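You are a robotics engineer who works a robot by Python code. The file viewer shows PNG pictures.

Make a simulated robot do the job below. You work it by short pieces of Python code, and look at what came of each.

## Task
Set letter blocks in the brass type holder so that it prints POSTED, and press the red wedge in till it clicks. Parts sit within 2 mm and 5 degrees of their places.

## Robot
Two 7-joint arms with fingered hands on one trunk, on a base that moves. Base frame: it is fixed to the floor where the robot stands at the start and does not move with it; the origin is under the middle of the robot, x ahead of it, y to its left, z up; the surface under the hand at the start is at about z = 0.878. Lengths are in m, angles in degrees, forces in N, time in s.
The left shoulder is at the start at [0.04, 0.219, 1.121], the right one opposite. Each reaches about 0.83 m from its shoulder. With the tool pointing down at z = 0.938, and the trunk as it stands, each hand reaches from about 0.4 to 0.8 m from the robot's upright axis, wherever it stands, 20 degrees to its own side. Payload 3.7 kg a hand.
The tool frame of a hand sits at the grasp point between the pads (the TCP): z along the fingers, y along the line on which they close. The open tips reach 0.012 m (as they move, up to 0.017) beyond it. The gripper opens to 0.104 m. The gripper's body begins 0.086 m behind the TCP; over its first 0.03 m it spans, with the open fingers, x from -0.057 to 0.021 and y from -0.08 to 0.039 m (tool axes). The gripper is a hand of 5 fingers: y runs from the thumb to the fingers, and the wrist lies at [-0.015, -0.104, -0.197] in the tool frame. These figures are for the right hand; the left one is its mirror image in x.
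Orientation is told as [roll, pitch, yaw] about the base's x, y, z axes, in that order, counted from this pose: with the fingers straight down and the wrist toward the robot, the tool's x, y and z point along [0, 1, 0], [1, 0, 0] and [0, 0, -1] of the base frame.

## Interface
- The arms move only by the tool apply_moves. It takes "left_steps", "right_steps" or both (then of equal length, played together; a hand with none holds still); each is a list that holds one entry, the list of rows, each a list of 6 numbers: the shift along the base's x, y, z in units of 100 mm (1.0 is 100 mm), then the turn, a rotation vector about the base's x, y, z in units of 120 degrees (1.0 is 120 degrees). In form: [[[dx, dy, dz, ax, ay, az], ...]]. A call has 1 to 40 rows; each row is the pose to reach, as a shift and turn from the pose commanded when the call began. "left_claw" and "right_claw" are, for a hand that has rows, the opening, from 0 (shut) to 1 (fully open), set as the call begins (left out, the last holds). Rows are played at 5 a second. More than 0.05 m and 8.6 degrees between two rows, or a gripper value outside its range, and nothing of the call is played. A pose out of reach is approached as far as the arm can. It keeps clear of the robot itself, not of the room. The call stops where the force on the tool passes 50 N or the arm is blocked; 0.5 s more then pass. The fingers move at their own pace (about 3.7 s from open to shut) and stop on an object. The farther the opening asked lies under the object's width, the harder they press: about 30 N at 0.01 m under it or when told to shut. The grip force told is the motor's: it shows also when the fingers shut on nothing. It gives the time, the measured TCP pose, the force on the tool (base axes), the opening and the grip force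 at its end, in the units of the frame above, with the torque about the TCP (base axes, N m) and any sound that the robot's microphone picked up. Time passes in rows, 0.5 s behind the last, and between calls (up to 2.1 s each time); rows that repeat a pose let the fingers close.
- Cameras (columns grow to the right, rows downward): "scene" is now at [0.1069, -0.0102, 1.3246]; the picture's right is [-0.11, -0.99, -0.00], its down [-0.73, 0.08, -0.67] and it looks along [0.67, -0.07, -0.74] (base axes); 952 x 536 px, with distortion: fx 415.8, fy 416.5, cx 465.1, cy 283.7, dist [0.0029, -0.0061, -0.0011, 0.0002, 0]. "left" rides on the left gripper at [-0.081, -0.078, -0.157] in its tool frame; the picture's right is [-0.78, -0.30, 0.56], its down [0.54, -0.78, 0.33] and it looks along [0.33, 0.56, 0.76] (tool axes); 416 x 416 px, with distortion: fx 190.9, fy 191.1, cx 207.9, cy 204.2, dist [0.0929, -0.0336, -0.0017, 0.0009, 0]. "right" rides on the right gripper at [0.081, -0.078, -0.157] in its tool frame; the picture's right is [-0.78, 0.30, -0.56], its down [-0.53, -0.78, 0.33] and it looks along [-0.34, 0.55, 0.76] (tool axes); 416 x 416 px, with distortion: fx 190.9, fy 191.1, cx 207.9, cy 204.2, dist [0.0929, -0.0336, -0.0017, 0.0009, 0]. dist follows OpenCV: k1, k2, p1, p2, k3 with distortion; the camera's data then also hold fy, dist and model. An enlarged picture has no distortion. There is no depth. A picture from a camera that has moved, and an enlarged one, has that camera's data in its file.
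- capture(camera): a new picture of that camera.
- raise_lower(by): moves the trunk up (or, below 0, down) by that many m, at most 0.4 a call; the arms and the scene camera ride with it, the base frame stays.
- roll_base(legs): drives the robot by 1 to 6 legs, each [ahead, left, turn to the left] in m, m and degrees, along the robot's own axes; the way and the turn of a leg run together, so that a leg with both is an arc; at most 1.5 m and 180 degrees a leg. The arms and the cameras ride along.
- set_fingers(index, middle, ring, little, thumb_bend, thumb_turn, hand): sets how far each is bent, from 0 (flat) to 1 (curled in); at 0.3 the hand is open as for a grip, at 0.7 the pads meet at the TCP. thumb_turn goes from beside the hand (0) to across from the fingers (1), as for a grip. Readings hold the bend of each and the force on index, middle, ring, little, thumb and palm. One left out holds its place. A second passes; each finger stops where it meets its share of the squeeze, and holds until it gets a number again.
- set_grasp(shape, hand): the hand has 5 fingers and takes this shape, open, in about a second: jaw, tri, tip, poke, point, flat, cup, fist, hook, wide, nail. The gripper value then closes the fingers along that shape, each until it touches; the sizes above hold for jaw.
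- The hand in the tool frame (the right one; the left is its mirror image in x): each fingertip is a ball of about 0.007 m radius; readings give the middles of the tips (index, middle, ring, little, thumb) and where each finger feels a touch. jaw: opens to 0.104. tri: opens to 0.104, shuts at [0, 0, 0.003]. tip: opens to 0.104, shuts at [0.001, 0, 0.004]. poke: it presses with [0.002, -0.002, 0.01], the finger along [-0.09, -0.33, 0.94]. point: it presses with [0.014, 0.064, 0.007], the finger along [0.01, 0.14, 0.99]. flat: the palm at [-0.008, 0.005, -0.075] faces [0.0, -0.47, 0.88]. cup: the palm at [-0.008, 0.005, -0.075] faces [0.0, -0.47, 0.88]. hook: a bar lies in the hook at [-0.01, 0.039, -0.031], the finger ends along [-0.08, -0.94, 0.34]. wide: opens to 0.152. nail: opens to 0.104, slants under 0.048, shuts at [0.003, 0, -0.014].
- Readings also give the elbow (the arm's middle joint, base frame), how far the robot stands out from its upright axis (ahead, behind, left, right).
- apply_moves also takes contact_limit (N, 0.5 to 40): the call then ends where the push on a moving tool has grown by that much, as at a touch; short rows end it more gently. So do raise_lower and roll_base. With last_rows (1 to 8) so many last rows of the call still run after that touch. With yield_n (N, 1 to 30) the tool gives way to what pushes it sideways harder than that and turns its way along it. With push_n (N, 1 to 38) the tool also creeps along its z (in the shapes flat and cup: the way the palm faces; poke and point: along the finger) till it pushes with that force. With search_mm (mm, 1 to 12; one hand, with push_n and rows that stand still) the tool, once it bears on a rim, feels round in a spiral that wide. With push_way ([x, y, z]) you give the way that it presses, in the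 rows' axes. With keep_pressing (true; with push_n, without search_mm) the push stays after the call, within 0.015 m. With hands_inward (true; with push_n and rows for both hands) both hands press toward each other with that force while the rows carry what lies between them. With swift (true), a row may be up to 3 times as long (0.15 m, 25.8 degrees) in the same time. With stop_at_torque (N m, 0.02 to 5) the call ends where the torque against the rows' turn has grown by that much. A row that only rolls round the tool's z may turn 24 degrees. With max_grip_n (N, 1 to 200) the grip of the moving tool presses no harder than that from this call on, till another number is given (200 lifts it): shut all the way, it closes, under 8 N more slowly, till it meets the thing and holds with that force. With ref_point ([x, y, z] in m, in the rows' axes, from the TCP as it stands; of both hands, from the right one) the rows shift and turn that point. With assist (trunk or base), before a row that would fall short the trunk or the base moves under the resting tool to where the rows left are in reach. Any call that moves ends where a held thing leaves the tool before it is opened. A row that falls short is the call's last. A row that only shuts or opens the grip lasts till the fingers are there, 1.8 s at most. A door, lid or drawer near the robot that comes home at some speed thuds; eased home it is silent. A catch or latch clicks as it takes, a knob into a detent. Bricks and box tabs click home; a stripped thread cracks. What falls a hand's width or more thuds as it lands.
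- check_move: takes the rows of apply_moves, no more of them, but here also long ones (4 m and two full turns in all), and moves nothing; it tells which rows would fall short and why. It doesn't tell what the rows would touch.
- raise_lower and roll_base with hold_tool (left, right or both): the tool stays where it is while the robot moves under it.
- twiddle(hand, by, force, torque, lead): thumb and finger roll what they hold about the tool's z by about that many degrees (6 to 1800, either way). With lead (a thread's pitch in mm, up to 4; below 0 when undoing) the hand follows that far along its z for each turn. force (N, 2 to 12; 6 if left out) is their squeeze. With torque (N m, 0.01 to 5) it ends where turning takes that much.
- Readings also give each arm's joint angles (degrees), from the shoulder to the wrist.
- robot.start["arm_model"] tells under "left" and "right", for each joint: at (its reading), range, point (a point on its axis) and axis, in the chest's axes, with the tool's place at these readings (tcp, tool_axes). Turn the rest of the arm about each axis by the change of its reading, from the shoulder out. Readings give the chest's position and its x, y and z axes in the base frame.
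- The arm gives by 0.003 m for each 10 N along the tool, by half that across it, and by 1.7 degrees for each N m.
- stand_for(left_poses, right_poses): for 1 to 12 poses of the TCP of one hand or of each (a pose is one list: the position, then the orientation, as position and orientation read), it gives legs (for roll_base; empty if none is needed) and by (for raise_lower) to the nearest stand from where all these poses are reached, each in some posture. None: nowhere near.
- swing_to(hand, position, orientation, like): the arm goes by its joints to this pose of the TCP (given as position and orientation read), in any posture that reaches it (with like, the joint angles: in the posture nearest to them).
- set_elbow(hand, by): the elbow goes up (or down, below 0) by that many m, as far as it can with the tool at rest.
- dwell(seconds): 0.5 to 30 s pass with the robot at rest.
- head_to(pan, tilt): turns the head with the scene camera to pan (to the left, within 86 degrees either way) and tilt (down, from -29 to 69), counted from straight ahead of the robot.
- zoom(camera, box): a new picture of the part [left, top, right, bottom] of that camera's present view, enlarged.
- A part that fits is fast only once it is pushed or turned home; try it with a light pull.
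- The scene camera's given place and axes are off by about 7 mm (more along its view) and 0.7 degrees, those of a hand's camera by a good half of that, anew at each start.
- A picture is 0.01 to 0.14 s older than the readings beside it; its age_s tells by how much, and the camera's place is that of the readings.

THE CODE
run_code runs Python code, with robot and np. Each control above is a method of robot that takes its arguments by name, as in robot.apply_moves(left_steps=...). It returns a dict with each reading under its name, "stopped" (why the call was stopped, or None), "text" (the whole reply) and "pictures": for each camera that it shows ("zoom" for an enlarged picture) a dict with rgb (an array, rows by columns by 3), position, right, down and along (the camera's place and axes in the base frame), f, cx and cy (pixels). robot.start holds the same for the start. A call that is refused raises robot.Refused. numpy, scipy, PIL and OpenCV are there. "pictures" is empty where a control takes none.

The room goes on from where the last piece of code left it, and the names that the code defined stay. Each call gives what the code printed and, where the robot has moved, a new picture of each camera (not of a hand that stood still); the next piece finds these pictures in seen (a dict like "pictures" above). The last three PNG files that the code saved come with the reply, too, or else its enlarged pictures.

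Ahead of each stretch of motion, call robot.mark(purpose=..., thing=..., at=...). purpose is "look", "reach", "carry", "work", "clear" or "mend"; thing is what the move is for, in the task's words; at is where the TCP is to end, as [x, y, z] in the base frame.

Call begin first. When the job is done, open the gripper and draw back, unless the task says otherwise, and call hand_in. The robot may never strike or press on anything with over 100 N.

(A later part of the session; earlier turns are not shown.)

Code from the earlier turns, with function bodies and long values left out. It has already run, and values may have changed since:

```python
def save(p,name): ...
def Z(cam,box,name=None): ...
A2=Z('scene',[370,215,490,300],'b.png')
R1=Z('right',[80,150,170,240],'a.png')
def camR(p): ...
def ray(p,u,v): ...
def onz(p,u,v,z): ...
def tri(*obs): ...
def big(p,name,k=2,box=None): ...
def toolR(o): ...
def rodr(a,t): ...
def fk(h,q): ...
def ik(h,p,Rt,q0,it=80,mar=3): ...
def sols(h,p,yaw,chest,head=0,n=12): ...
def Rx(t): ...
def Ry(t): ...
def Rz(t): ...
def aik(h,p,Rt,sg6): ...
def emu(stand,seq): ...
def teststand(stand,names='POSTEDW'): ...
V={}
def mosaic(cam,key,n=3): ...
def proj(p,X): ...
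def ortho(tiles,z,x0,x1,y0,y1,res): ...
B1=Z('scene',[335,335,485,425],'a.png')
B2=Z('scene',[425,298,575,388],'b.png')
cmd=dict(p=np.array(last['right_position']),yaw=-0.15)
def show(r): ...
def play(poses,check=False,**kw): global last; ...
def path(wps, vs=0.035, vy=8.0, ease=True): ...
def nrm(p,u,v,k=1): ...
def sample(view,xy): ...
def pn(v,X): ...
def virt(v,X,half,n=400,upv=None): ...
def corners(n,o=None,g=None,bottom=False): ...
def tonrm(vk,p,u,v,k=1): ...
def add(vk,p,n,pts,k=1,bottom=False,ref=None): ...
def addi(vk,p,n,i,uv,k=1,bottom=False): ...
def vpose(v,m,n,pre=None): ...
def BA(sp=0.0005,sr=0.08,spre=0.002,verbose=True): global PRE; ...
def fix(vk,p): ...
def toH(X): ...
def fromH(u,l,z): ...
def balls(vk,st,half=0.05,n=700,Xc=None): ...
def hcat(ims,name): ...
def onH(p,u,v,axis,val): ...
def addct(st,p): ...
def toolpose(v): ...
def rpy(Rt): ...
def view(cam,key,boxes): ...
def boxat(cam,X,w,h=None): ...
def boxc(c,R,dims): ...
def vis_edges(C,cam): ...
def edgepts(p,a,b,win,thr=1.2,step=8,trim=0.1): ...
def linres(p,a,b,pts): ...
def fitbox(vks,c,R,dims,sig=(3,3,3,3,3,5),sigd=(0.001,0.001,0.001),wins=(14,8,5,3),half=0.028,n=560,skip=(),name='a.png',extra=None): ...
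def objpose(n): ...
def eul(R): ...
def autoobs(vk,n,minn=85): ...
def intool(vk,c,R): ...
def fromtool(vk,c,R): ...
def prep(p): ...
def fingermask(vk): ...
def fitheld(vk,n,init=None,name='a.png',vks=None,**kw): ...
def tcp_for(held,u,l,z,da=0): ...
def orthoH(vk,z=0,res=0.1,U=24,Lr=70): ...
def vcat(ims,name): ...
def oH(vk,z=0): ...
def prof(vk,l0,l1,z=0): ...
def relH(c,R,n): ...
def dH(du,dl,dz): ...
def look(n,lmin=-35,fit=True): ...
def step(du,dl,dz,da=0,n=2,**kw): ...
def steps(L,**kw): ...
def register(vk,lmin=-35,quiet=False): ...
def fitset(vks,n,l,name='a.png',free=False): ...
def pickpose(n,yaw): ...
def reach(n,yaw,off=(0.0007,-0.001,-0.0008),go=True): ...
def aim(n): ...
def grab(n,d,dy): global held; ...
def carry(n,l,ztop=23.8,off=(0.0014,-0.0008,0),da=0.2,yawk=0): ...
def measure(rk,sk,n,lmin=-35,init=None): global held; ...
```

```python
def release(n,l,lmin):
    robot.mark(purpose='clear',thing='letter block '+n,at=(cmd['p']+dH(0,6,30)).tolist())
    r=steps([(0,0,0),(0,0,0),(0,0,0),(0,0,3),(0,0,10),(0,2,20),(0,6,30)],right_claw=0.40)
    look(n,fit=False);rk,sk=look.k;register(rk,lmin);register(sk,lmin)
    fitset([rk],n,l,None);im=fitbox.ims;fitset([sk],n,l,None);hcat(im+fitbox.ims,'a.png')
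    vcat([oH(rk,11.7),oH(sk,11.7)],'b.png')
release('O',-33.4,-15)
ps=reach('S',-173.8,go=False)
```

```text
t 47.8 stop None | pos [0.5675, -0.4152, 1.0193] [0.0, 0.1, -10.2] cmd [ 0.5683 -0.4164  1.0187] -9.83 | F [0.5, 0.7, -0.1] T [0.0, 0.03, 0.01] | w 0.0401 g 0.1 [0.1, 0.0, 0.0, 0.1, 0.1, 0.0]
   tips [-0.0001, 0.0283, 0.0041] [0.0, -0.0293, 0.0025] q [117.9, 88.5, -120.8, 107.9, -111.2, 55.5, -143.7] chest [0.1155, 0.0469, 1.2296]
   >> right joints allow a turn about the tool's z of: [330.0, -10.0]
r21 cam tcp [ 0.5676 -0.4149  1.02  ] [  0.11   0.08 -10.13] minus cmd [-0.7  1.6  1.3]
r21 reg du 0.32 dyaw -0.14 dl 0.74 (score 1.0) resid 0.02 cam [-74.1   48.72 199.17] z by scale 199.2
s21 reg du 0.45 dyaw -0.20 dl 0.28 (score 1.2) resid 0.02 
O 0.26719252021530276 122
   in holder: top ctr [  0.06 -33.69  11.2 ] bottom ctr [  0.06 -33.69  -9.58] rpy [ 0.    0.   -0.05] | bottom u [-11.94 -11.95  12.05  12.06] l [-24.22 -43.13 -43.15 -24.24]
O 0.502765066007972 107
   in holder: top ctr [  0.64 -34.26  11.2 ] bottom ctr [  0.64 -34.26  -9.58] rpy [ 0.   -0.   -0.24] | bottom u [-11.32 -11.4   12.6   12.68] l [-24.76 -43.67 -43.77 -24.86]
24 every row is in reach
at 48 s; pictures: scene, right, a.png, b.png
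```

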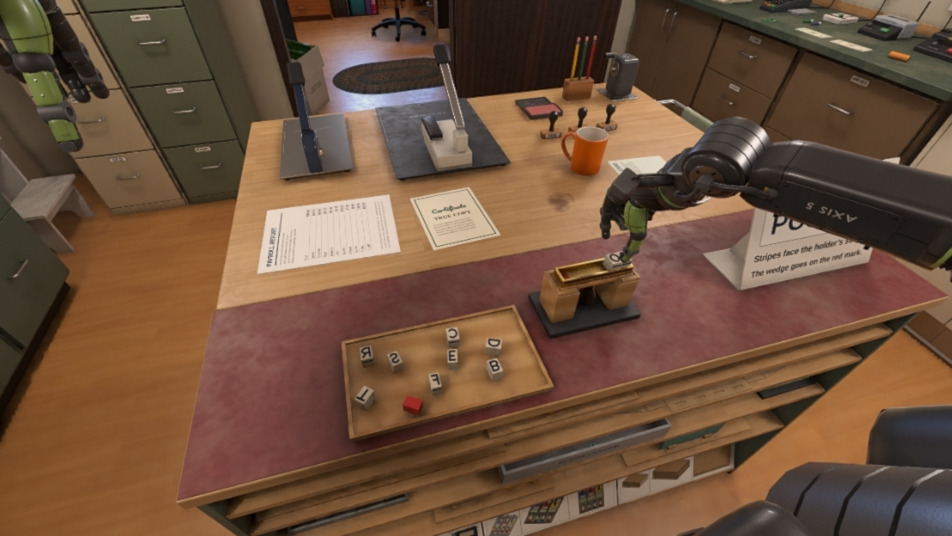

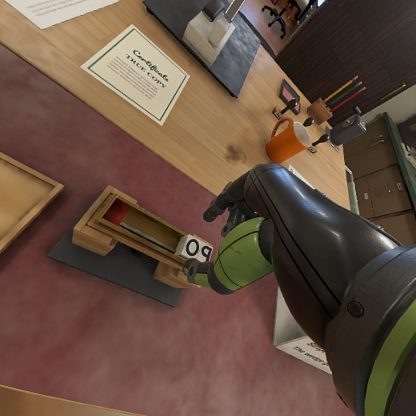

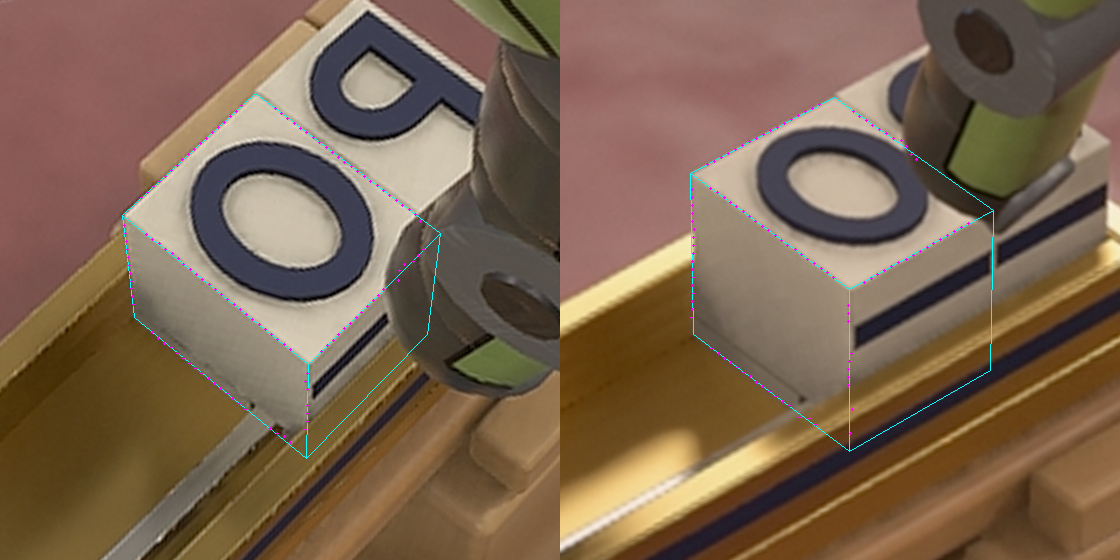

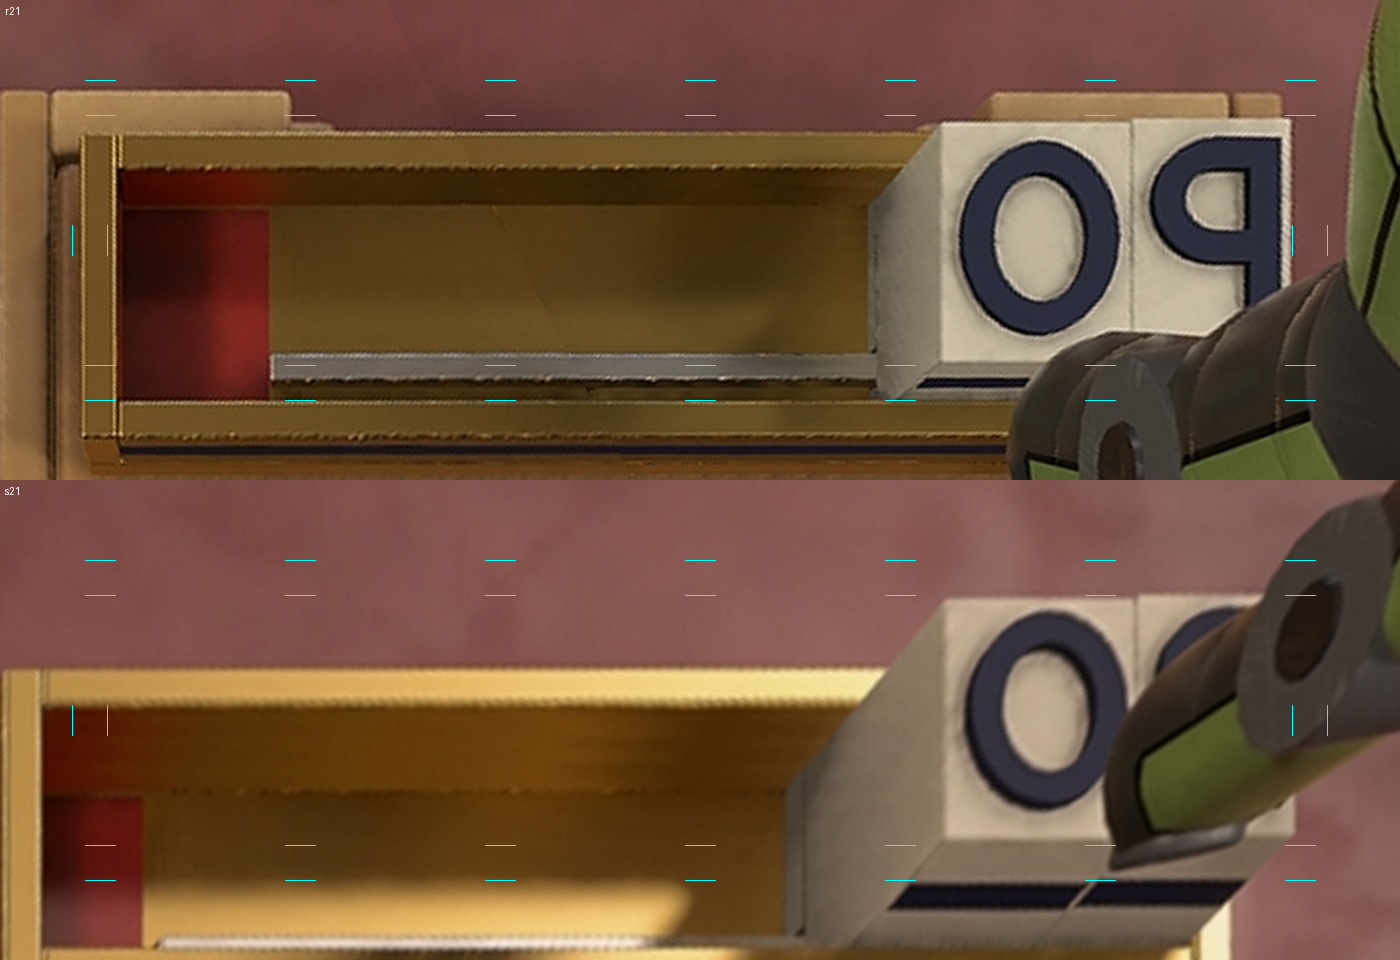

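```python
d,dy=reach('S',-173.8,off=(0.0012,-0.0005,0))
```

```text
24 every row is in reach
t 53.7 stop None | pos [0.5875, -0.0433, 0.9308] [0.0, 0.1, -174.1] cmd [ 0.5879 -0.0444  0.9306] -173.8 | F [0.0, 0.2, 0.5] T [-0.01, 0.0, -0.01] | w 0.0401 g 0.0 [0.1, 0.0, 0.1, 0.0, 0.1, 0.0]
   tips [-0.0001, 0.0283, 0.0041] [0.0, -0.0293, 0.0025] q [89.5, 7.4, -113.4, 52.2, -54.2, 101.4, 35.0] chest [0.1163, 0.0503, 1.23]
   >> right joints allow a turn about the tool's z of: [120.0, -220.0]
r22 cam tcp [ 0.5886 -0.0448  0.9307] [  -0.06    0.08 -174.01] minus cmd [ 0.7 -0.3  0.1]
S world [ 0.5879 -0.044   0.9095] [   0.06    0.08 -173.95] in tool [-0.79  0.72 21.16] dyaw 0.06 rms 0.24670190591622337 143
move [ -1.84   1.33 -21.17]
at 54 s; pictures: scene, right, a.png
```

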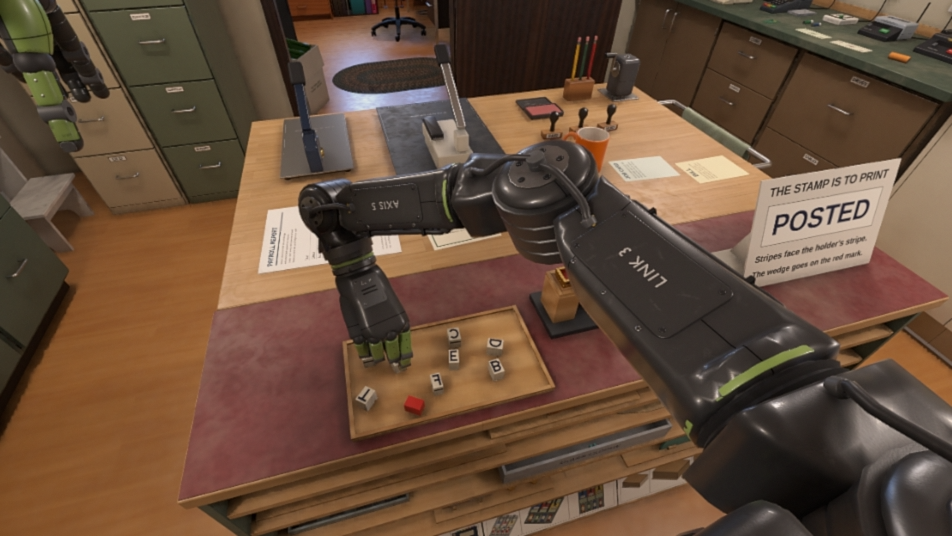

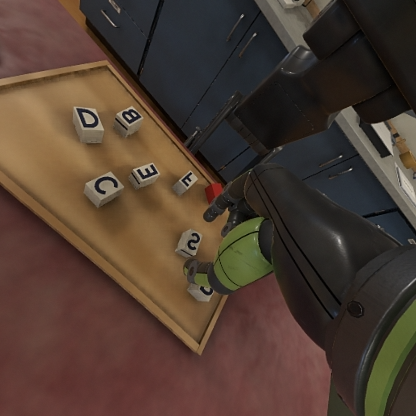

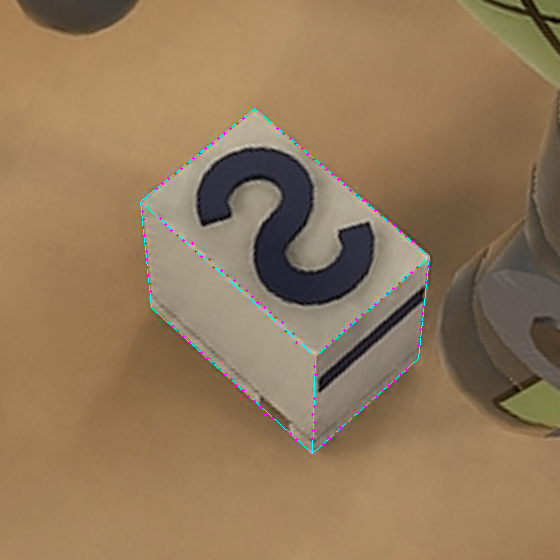

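```python
grab('S',d+[0.0003,-0.0004,0.0003],dy)
```

```text
t 55.2 stop None | pos [0.5854, -0.0433, 0.9106] [0.0, 0.0, -174.1] cmd [ 0.5864 -0.0435  0.9097] -173.74 | F [-0.4, 0.8, 0.0] T [0.03, -0.03, -0.03] | w 0.0401 g 0.1 [0.0, 0.0, 0.0, 0.1, 0.0, 0.0]
   tips [-0.0001, 0.0283, 0.0041] [0.0, -0.0293, 0.0025] q [87.3, 6.8, -113.9, 51.5, -55.2, 99.7, 34.5] chest [0.1162, 0.0505, 1.23]
   >> right joints allow a turn about the tool's z of: [120.0, -220.0]
t 56.7 stop None | pos [0.5855, -0.0434, 0.9106] [0.0, 0.1, -174.1] cmd [ 0.5864 -0.0435  0.9097] -173.74 | F [0.0, 0.0, -0.7] T [0.0, 0.0, -0.02] | w 0.0161 g 10.2 [10.0, 0.1, 0.0, 0.0, 10.0, 0.0]
   tips [0.0009, 0.0121, 0.0036] [0.0003, -0.0202, 0.003] q [87.3, 6.8, -113.9, 51.5, -55.2, 99.7, 34.5] chest [0.1163, 0.0504, 1.23]
   >> right_mean force: [-0.06, 0.03, -0.04]
   >> right_touch: [[0.0002, 0.009, 0.0047], -, -, -, [-0.0007, -0.015, 0.0033]]
   >> right joints allow a turn about the tool's z of: [120.0, -220.0]
r23 cam tcp [ 0.5853 -0.0412  0.9111] [  -0.08    0.07 -174.03] minus cmd [-1.   2.3  1.4]
world [ 0.5876 -0.0417  0.91  ] [   1.25    0.25 -172.37] | in tool [ 0.79 -2.21  1.16] [1.33 0.18 1.66] | rms 0.33 88 [0.2  0.15 0.36 0.17 0.43 0.21]
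at 57 s; pictures: scene, right, a.png
```

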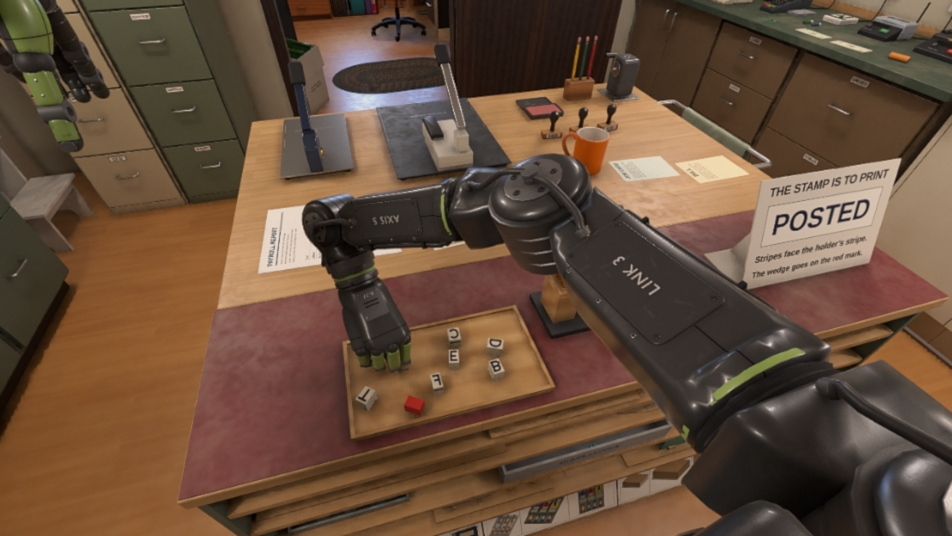

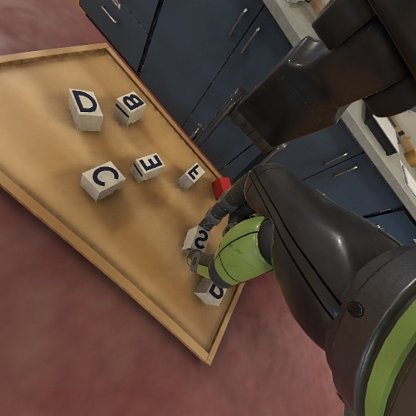

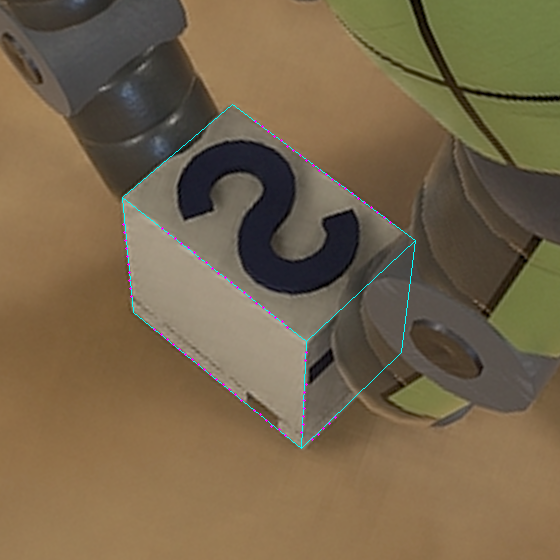

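```python
r=carry('S',-13.4,ztop=23.2,off=(0.0026,-0.0014,0),da=0.35)
C,e=look('S',lmin=2)
```

```text
[ 0.5719 -0.4032  1.0028] -11.016142337004972 26 every row is in reach
t 63.0 stop None | pos [0.5713, -0.4033, 1.005] [0.0, 0.3, -11.3] cmd [ 0.5719 -0.4032  1.0028] -11.02 | F [-1.2, -0.6, -0.1] T [0.01, -0.02, 0.01] | w 0.0158 g 10.3 [10.0, 0.0, 0.0, 0.0, 10.0, 0.0]
   tips [-0.0009, 0.013, 0.0042] [0.0003, -0.0202, 0.003] q [114.6, 86.9, -120.8, 109.1, -114.9, 53.9, -137.8] chest [0.1152, 0.0472, 1.2314]
   >> right_touch: [[0.0006, 0.0094, 0.0039], -, -, -, [-0.0002, -0.0144, 0.0027]]
   >> right joints allow a turn about the tool's z of: [330.0, -20.0]
r24 cam tcp [ 0.5706 -0.404   1.0048] [  0.09   0.19 -11.24] minus cmd [-1.3 -0.8  2. ]
r24 reg du 0.59 dyaw -0.12 dl 0.31 (score 1.3) resid 0.02 cam [-71.45  61.81 184.02] z by scale 184.5
s24 reg du 0.46 dyaw -0.17 dl 0.15 (score 1.3) resid 0.02 
 as gripped
   in holder: top ctr [  1.21 -15.67  24.26] bottom ctr [  1.07 -15.16   3.49] rpy [1.43 0.36 0.01] | bottom u [-10.93 -10.93  13.07  13.08] l [ -7.4  -22.91 -22.91  -7.4 ]
 hand cam 0.24 82
   in holder: top ctr [  1.1  -15.57  24.66] bottom ctr [  1.01 -15.36   3.89] rpy [ 0.57  0.25 -0.72] | bottom u [-10.89 -11.09  12.91  13.11] l [ -7.45 -22.97 -23.27  -7.76]
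   in tool [ 0.89 -2.32  0.76] [0.48 0.06 0.93]
 scene cam 0.24 64
   in holder: top ctr [  1.97 -16.47  24.66] bottom ctr [  1.92 -16.34   3.88] rpy [ 0.35  0.13 -0.82] | bottom u [ -9.97 -10.19  13.81  14.03] l [ -8.41 -23.92 -24.27  -8.75]
at 63 s; pictures: scene, right, a.png
```

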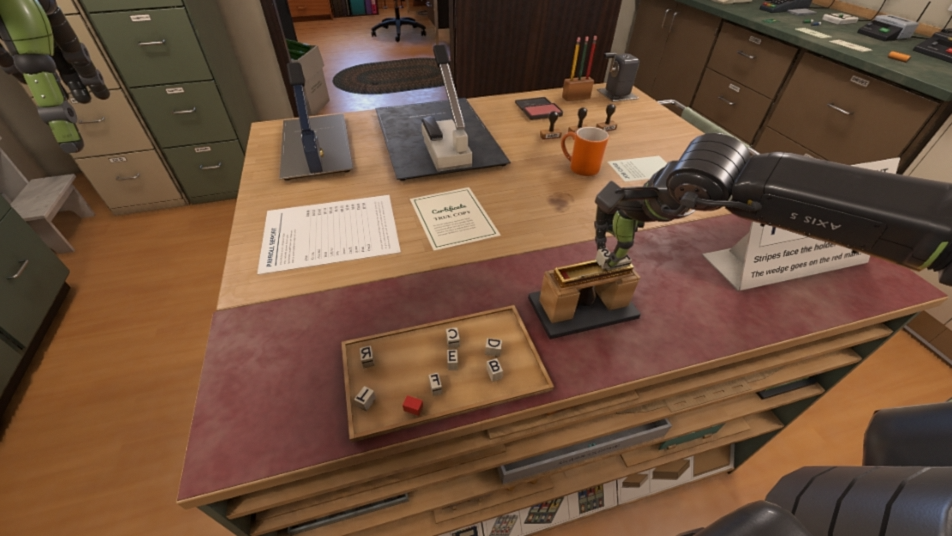

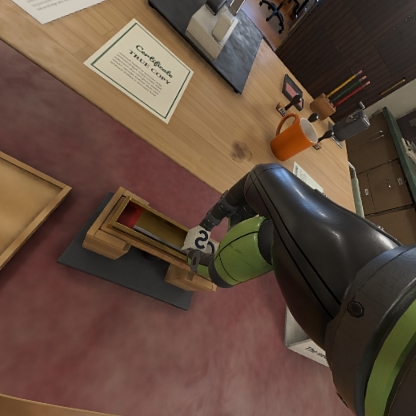

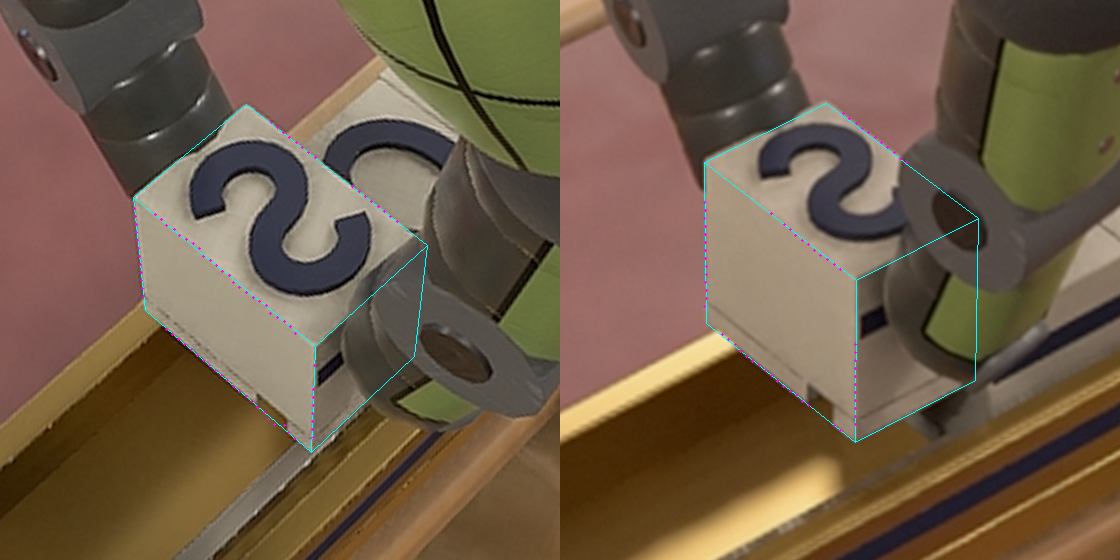

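```python
held=measure.h
r=steps([(-0.4,0.4,-1.5,0.4),(-0.8,0.7,-3.0,0.7)])
C,e=look('S',lmin=2)
```

```text
t 63.7 stop None | pos [0.5703, -0.4026, 1.0005] [0.2, 0.3, -10.3] cmd [ 0.5712 -0.4024  0.9998] -10.32 | F [0.3, -0.8, 0.1] T [-0.03, -0.02, 0.0] | w 0.0158 g 10.1 [10.0, 0.1, 0.1, 0.0, 10.0, 0.1]
   tips [-0.0009, 0.013, 0.0042] [0.0003, -0.0202, 0.003] q [114.1, 86.8, -120.9, 109.0, -114.4, 53.0, -138.8] chest [0.1152, 0.0472, 1.2314]
   >> right_touch: [[0.0005, 0.0091, 0.004], -, -, -, [0.0001, -0.0153, 0.0028]]
   >> right joints allow a turn about the tool's z of: [330.0, -10.0]
r25 cam tcp [ 0.5698 -0.4022  1.0019] [  0.09   0.38 -10.18] minus cmd [-1.4  0.2  2. ]
r25 reg du 0.37 dyaw -0.13 dl 0.22 (score 1.3) resid 0.01 cam [-73.2   62.17 180.83] z by scale 181.2
s25 reg du 0.41 dyaw -0.17 dl 0.21 (score 1.3) resid 0.02 
 as gripped
   in holder: top ctr [  0.23 -13.88  21.23] bottom ctr [  0.07 -13.67   0.45] rpy [0.57 0.44 0.33] | bottom u [-11.98 -11.89  12.11  12.02] l [ -5.98 -21.5  -21.36  -5.84]
 hand cam 0.3 73
   in holder: top ctr [  0.03 -13.68  21.55] bottom ctr [ -0.07 -13.57   0.78] rpy [0.31 0.26 0.19] | bottom u [-12.1  -12.04  11.96  11.91] l [ -5.85 -21.37 -21.29  -5.77]
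   in tool [ 1.08 -2.52  0.44] [ 0.22 -0.12  0.8 ]
 scene cam 0.32 70
   in holder: top ctr [  0.56 -14.32  21.55] bottom ctr [  0.5  -14.19   0.78] rpy [0.36 0.15 0.21] | bottom u [-11.52 -11.47  12.53  12.48] l [ -6.47 -21.99 -21.9   -6.39]
at 64 s; pictures: scene, right, a.png
```

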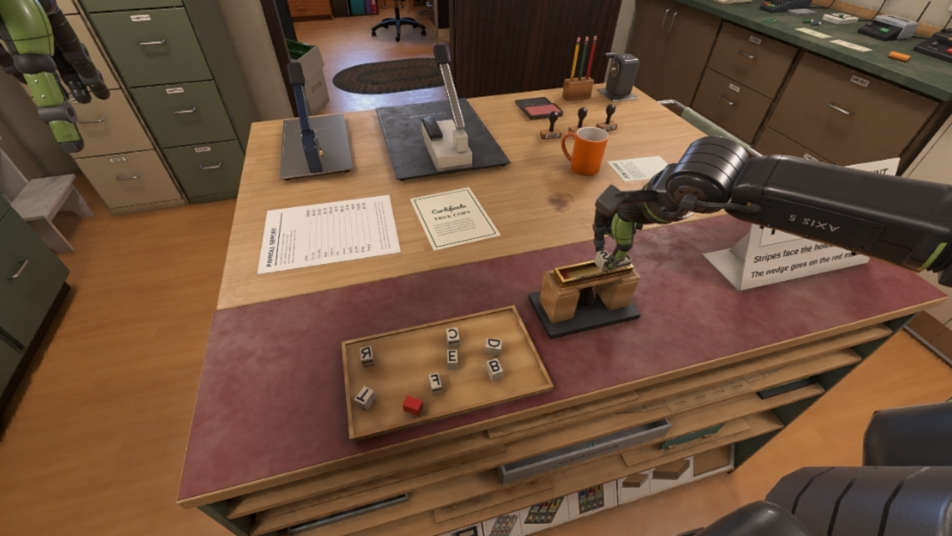

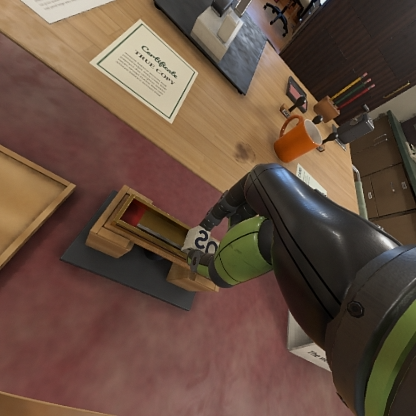

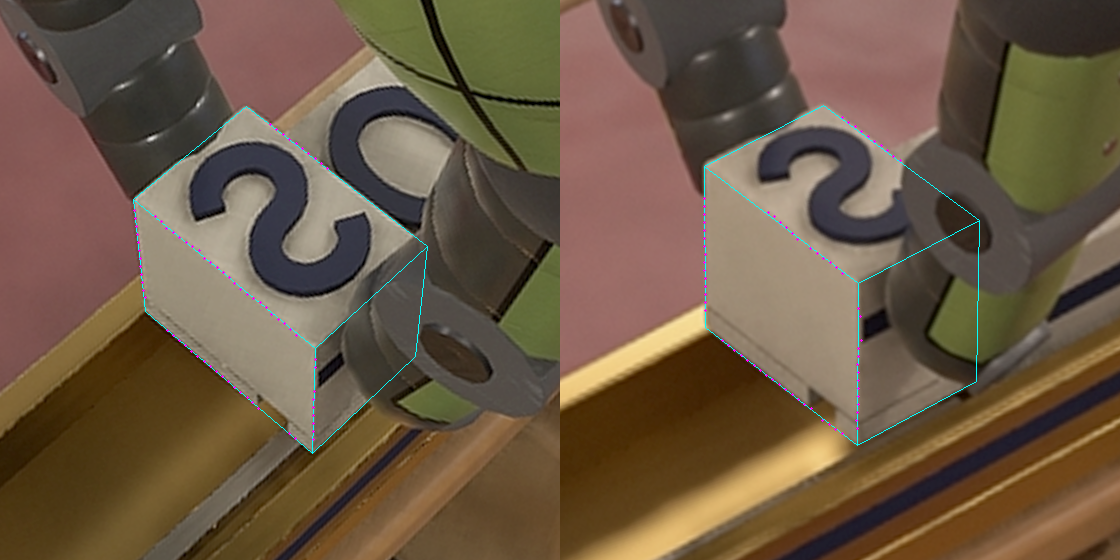

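```python
r=steps([(0.05,0,-1.0),(0.1,0,-2.4),(0.1,-0.2,-5),(0,-0.8,-8),(0,-2.0,-9.4),(0,-3.3,-9.7),(0,-3.3,-10.6)],contact_limit=3)
C,e=look('S',lmin=2)
```

```text
t 65.5 stop None | pos [0.5702, -0.4044, 0.9881] [0.2, 0.3, -10.4] cmd [ 0.5707 -0.4056  0.9892] -10.32 | F [-0.4, -0.3, 1.0] T [-0.01, 0.0, -0.01] | w 0.0158 g 10.6 [10.3, 0.0, 0.1, 0.0, 10.1, 0.0]
   tips [-0.0009, 0.013, 0.0042] [0.0003, -0.0202, 0.003] q [112.6, 86.9, -121.5, 108.4, -115.4, 51.0, -138.3] chest [0.1151, 0.0474, 1.2314]
   >> right_touch: [[0.0007, 0.0085, 0.0034], -, -, -, [0.0001, -0.0143, 0.0035]]
   >> right joints allow a turn about the tool's z of: [330.0, -10.0]
r26 cam tcp [ 0.5693 -0.4052  0.99  ] [  0.12   0.32 -10.28] minus cmd [-1.4  0.5  0.8]
r26 reg du 0.03 dyaw -0.11 dl 0.17 (score 1.2) resid 0.02 cam [-72.9   59.25 169.4 ] z by scale 170.3
s26 reg du 0.39 dyaw -0.16 dl 0.18 (score 1.2) resid 0.02 
 as gripped
   in holder: top ctr [  0.57 -16.83   9.83] bottom ctr [  0.43 -16.61 -10.94] rpy [0.6  0.38 0.24] | bottom u [-11.6  -11.54  12.47  12.4 ] l [ -8.91 -24.42 -24.32  -8.81]
 hand cam 0.23 82
   in holder: top ctr [  0.57 -16.63  10.06] bottom ctr [  0.55 -16.61 -10.71] rpy [ 0.05  0.06 -0.04] | bottom u [-11.45 -11.46  12.54  12.55] l [ -8.85 -24.36 -24.38  -8.86]
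   in tool [ 1.09 -2.33  0.53] [-0.07 -0.26  0.65]
 scene cam 0.32 62
   in holder: top ctr [  1.59 -17.86  10.06] bottom ctr [  1.63 -17.86 -10.71] rpy [ 0.   -0.1   0.03] | bottom u [-10.38 -10.37  13.64  13.63] l [-10.11 -25.62 -25.61 -10.1 ]
at 65 s; pictures: scene, right, a.png
```

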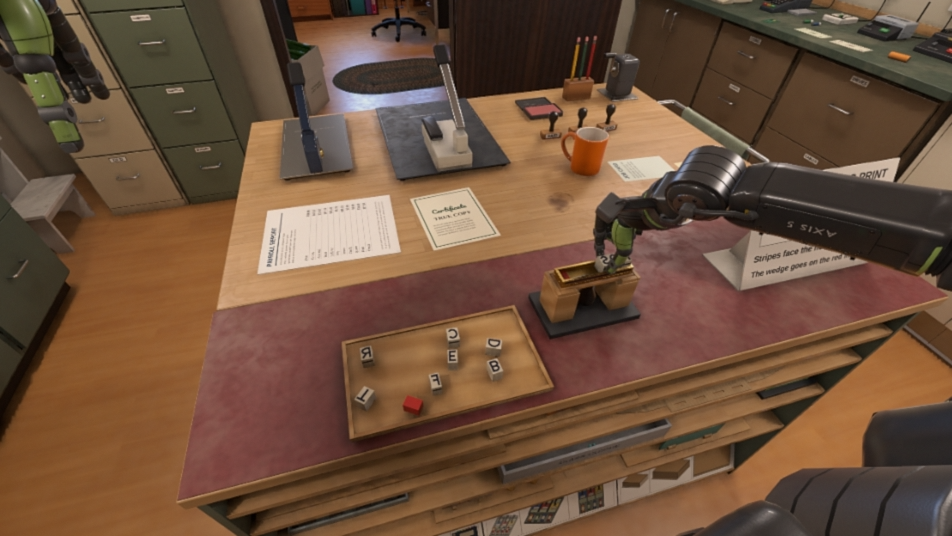

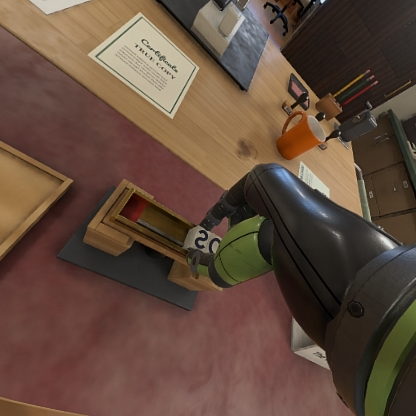

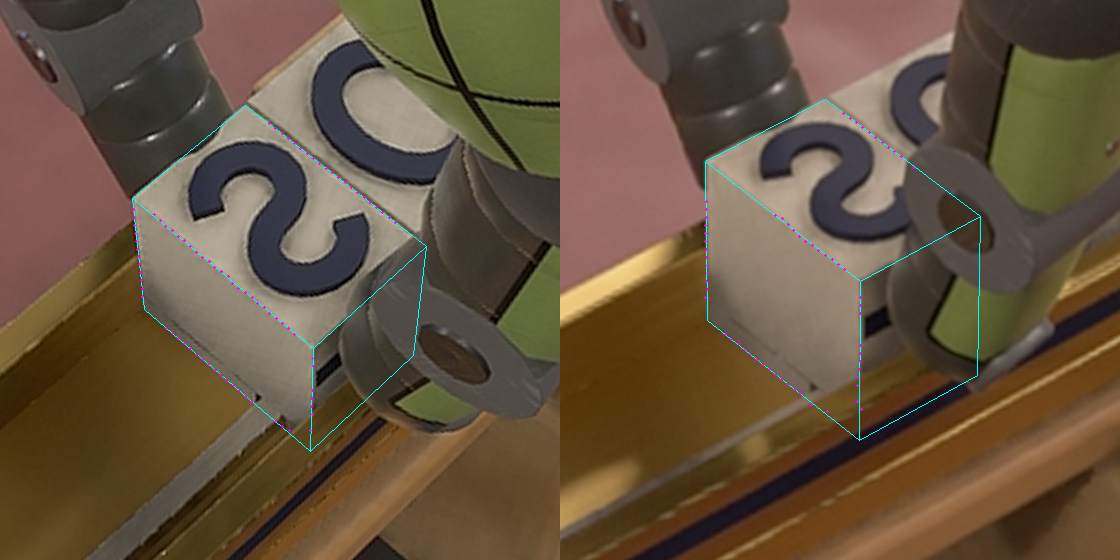

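```python
release('S',-16.2,2)
b2=fix('s2',B2);a2=fix('s1',A2);r1_=fix('r0',R1)
print('rim',tri((b2,568,44),(a2,688,77),(r1_,730/2,371/2)))
b1=fix('s2',B1);print([onz(b1,*uv,0.895) for uv in ((97,55),(141,530),(74,42),(115,530))])
ps=reach('T',-231.7,go=False)
```

```text
t 68.2 stop None | pos [0.5693, -0.3989, 1.0196] [0.2, 0.3, -10.3] cmd [ 0.5717 -0.3997  1.0192] -10.32 | F [0.0, -0.7, -0.7] T [0.04, 0.02, -0.01] | w 0.0413 g 0.0 [0.0, 0.0, 0.0, 0.0, 0.0, 0.1]
   tips [-0.0004, 0.0282, 0.0034] [-0.0001, -0.0294, 0.0032] q [114.9, 87.2, -118.0, 109.8, -112.7, 56.4, -139.9] chest [0.1151, 0.0473, 1.2314]
   >> right joints allow a turn about the tool's z of: [330.0, -10.0]
r27 cam tcp [ 0.5689 -0.4004  1.0194] [  0.23   0.33 -10.31] minus cmd [-2.8 -0.7  0.2]
r27 reg du 0.32 dyaw -0.00 dl -0.91 (score 1.3) resid 0.02 cam [-74.46  64.56 199.89] z by scale 200.2
s27 reg du 0.39 dyaw -0.20 dl 0.21 (score 1.2) resid 0.01 
S 0.4422322403590146 115
   in holder: top ctr [  0.12 -16.25  11.2 ] bottom ctr [  0.12 -16.25  -9.58] rpy [ 0.    0.   -0.13] | bottom u [-11.86 -11.9   12.1   12.14] l [ -8.46 -23.98 -24.03  -8.52]
S 0.5334123136155972 107
   in holder: top ctr [  0.65 -16.99  11.2 ] bottom ctr [  0.65 -16.99  -9.58] rpy [ 0.   -0.   -0.33] | bottom u [-11.31 -11.4   12.6   12.69] l [ -9.16 -24.68 -24.82  -9.3 ]
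rim (array([ 0.6192, -0.2742,  0.8918]), [0.2, 0.2, 0.5])
[array([0.6597, 0.0167, 0.895 ]), array([0.5206, 0.0405, 0.895 ]), array([0.6667, 0.0213, 0.895 ]), array([0.5231, 0.046 , 0.895 ])]
31 every row is in reach
at 68 s; pictures: scene, right, a.png, b.png
```

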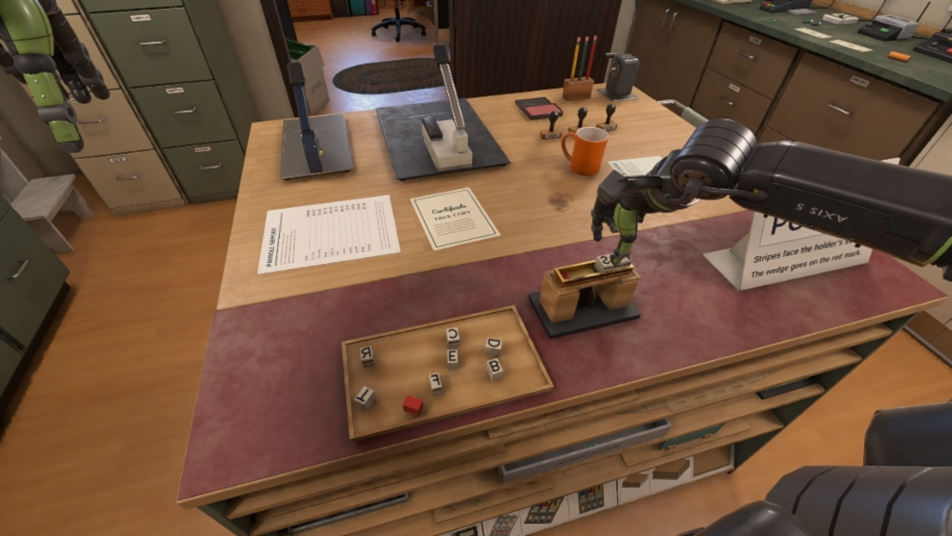

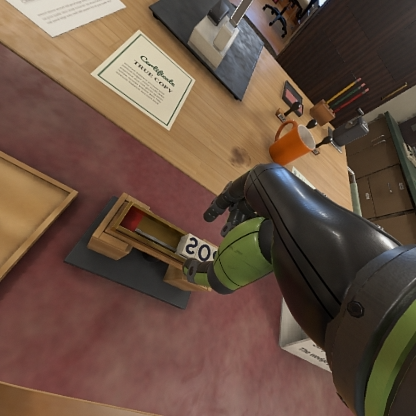

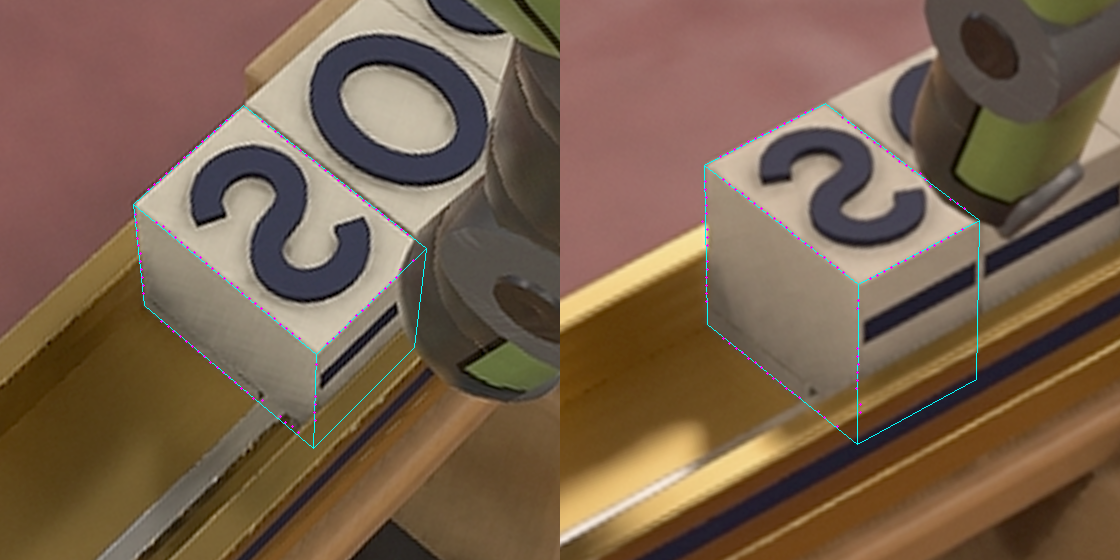

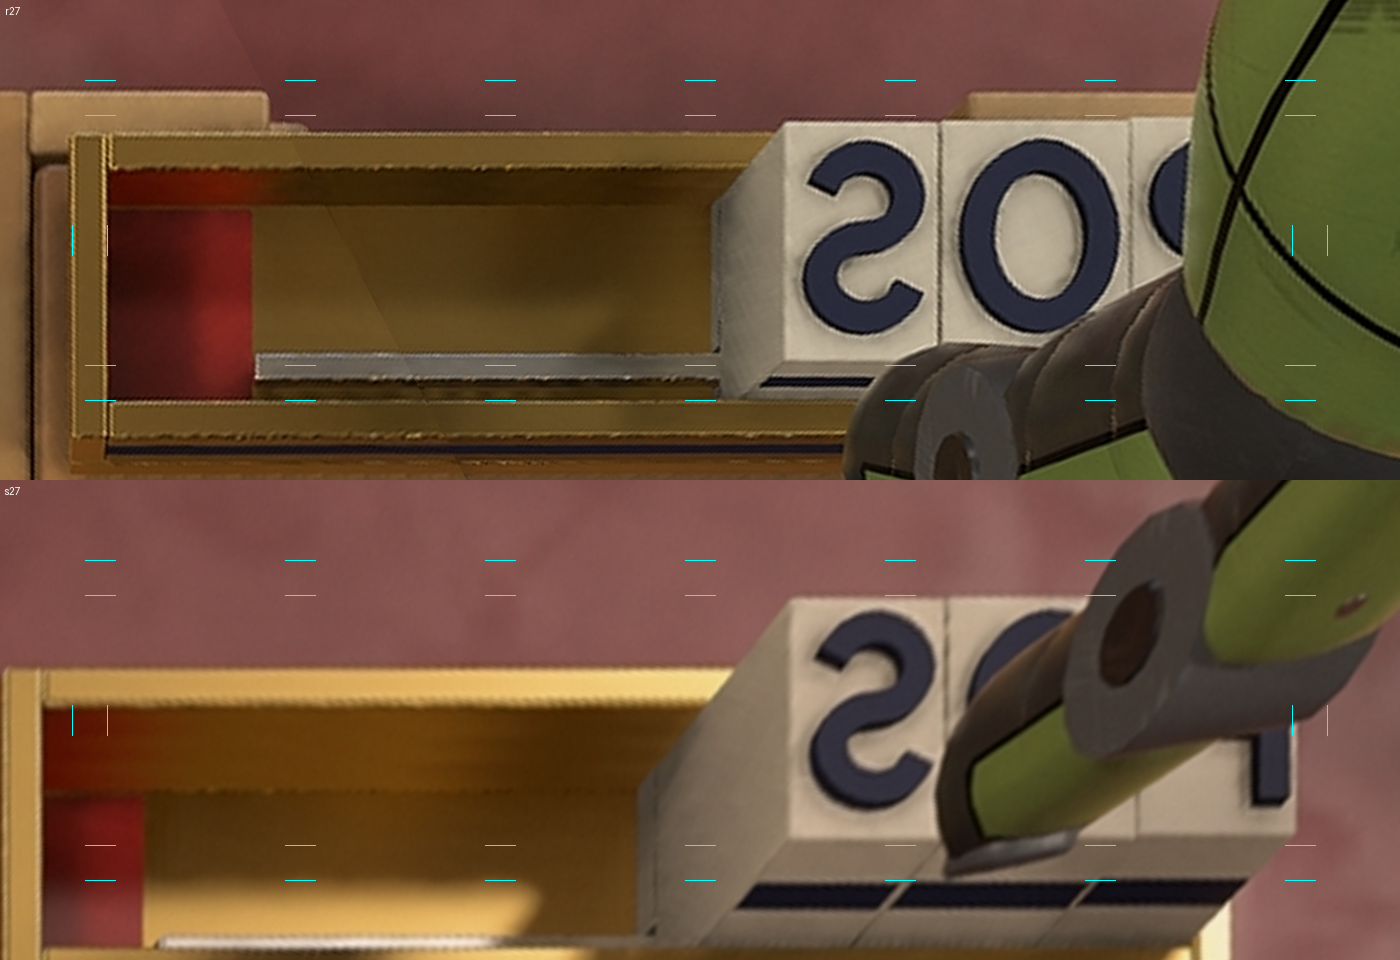

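```python
d,dy=reach('T',-231.6,off=(0.0003,0,-0.0005))
```

```text
31 every row is in reach
t 75.4 stop None | pos [0.5473, 0.0151, 0.9299] [0.1, -0.2, 128.4] cmd [0.5474 0.0156 0.9301] -231.6 | F [-0.7, 0.3, -0.3] T [0.0, 0.01, -0.02] | w 0.0413 g 0.0 [0.0, 0.0, 0.0, 0.1, 0.0, 0.0]
   tips [-0.0004, 0.0282, 0.0034] [-0.0001, -0.0294, 0.0032] q [93.7, 21.5, -115.5, 79.9, -40.9, 61.4, 89.0] chest [0.1163, 0.0497, 1.2308]
   >> right joints allow a turn about the tool's z of: [50.0, -290.0]
r28 cam tcp [0.5479 0.0153 0.9309] [  0.17  -0.15 128.4 ] minus cmd [ 0.5 -0.4  0.8]
T world [0.5484 0.0154 0.9098] [ -0.04   0.08 127.98] in tool [-0.52 -0.32 21.06] dyaw -0.42 rms 0.35449750310331934 146
move [  0.45   1.3  -21.06]
at 75 s; pictures: scene, right, a.png
```

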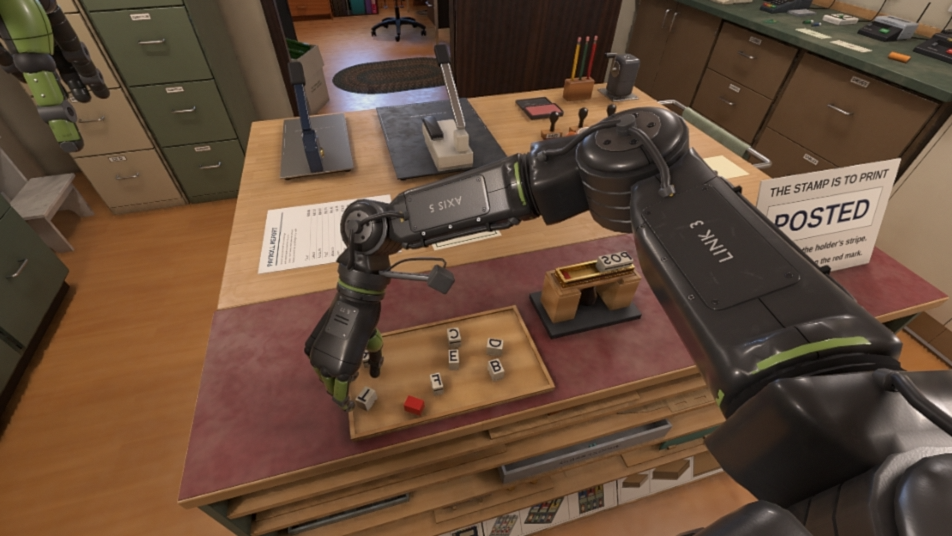

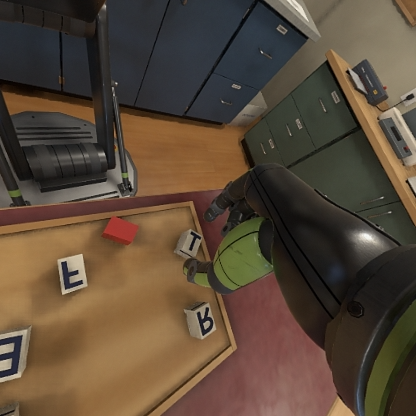

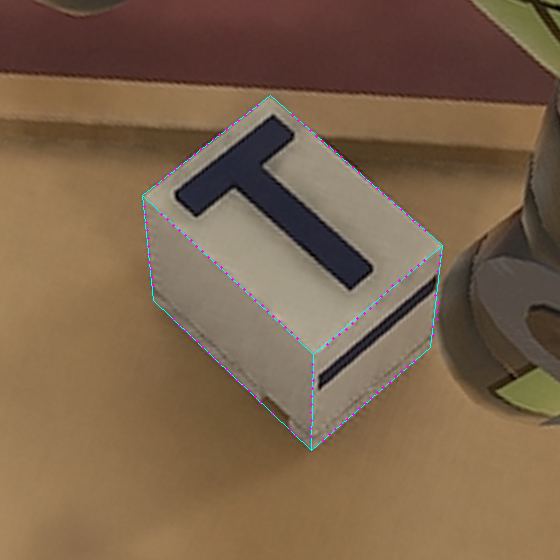

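```python
V[look.k[0]]['tiles'].append(Z('right',[85,195,155,265]))
c,R,dm=fitbox([look.k[0]],*objpose('W'),sig=(3,3,0.5,0.2,0.2,5),sigd=(1,1,1),wins=(24,14,8,5,3),name='b.png');print(c,eul(R),dm*1e3)
GRIP=np.array([0.0002,-0.0015,0.0])
grab('T',d+toolR([0,0,128])@np.array([0.0005,0.0005,0])+[0,0,0.0002],dy)
```

```text
[ 0.5088 -0.0433  0.908 ] [ 0.0628 -0.0296 45.6765] [24.4086 16.1017 17.1084]
t 76.7 stop None | pos [0.5462, 0.0167, 0.91] [0.2, 0.2, 127.9] cmd [0.5472 0.017  0.9092] -232.02 | F [0.6, -0.7, -0.1] T [0.02, 0.01, 0.0] | w 0.0413 g 0.1 [0.0, 0.0, 0.0, 0.1, 0.1, 0.0]
   tips [-0.0004, 0.0282, 0.0034] [-0.0001, -0.0294, 0.0032] q [91.6, 20.8, -116.3, 79.1, -42.0, 59.4, 88.5] chest [0.1163, 0.0497, 1.2308]
   >> right joints allow a turn about the tool's z of: [50.0, -290.0]
t 78.4 stop None | pos [0.5466, 0.0172, 0.9099] [0.1, 0.2, 127.9] cmd [0.5472 0.017  0.9092] -232.02 | F [-0.6, 0.3, -0.2] T [-0.03, 0.0, -0.01] | w 0.0186 g 9.9 [9.0, 0.0, 0.1, 0.0, 8.8, 0.0]
   tips [0.0001, 0.016, 0.004] [0.0005, -0.0177, 0.003] q [91.6, 20.7, -116.3, 78.9, -42.0, 59.4, 88.5] chest [0.1162, 0.0497, 1.2308]
   >> right_mean force: [0.03, 0.01, -0.11]
   >> right_touch: [[-0.0001, 0.0117, 0.0036], -, -, -, [0.0007, -0.012, 0.0029]]
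   >> right joints allow a turn about the tool's z of: [50.0, -290.0]
r29 cam tcp [0.547  0.0171 0.9091] [  0.06   0.27 127.93] minus cmd [-0.2  0.1 -0. ]
world [0.5467 0.0169 0.9091] [ -0.24   0.46 128.91] | in tool [ 0.36 -0.04  0.02] [-0.31  0.19  0.98] | rms 0.23 89 [0.07 0.23 0.33 0.15 0.46 0.2 ]
at 78 s; pictures: scene, right, b.png, a.png
```

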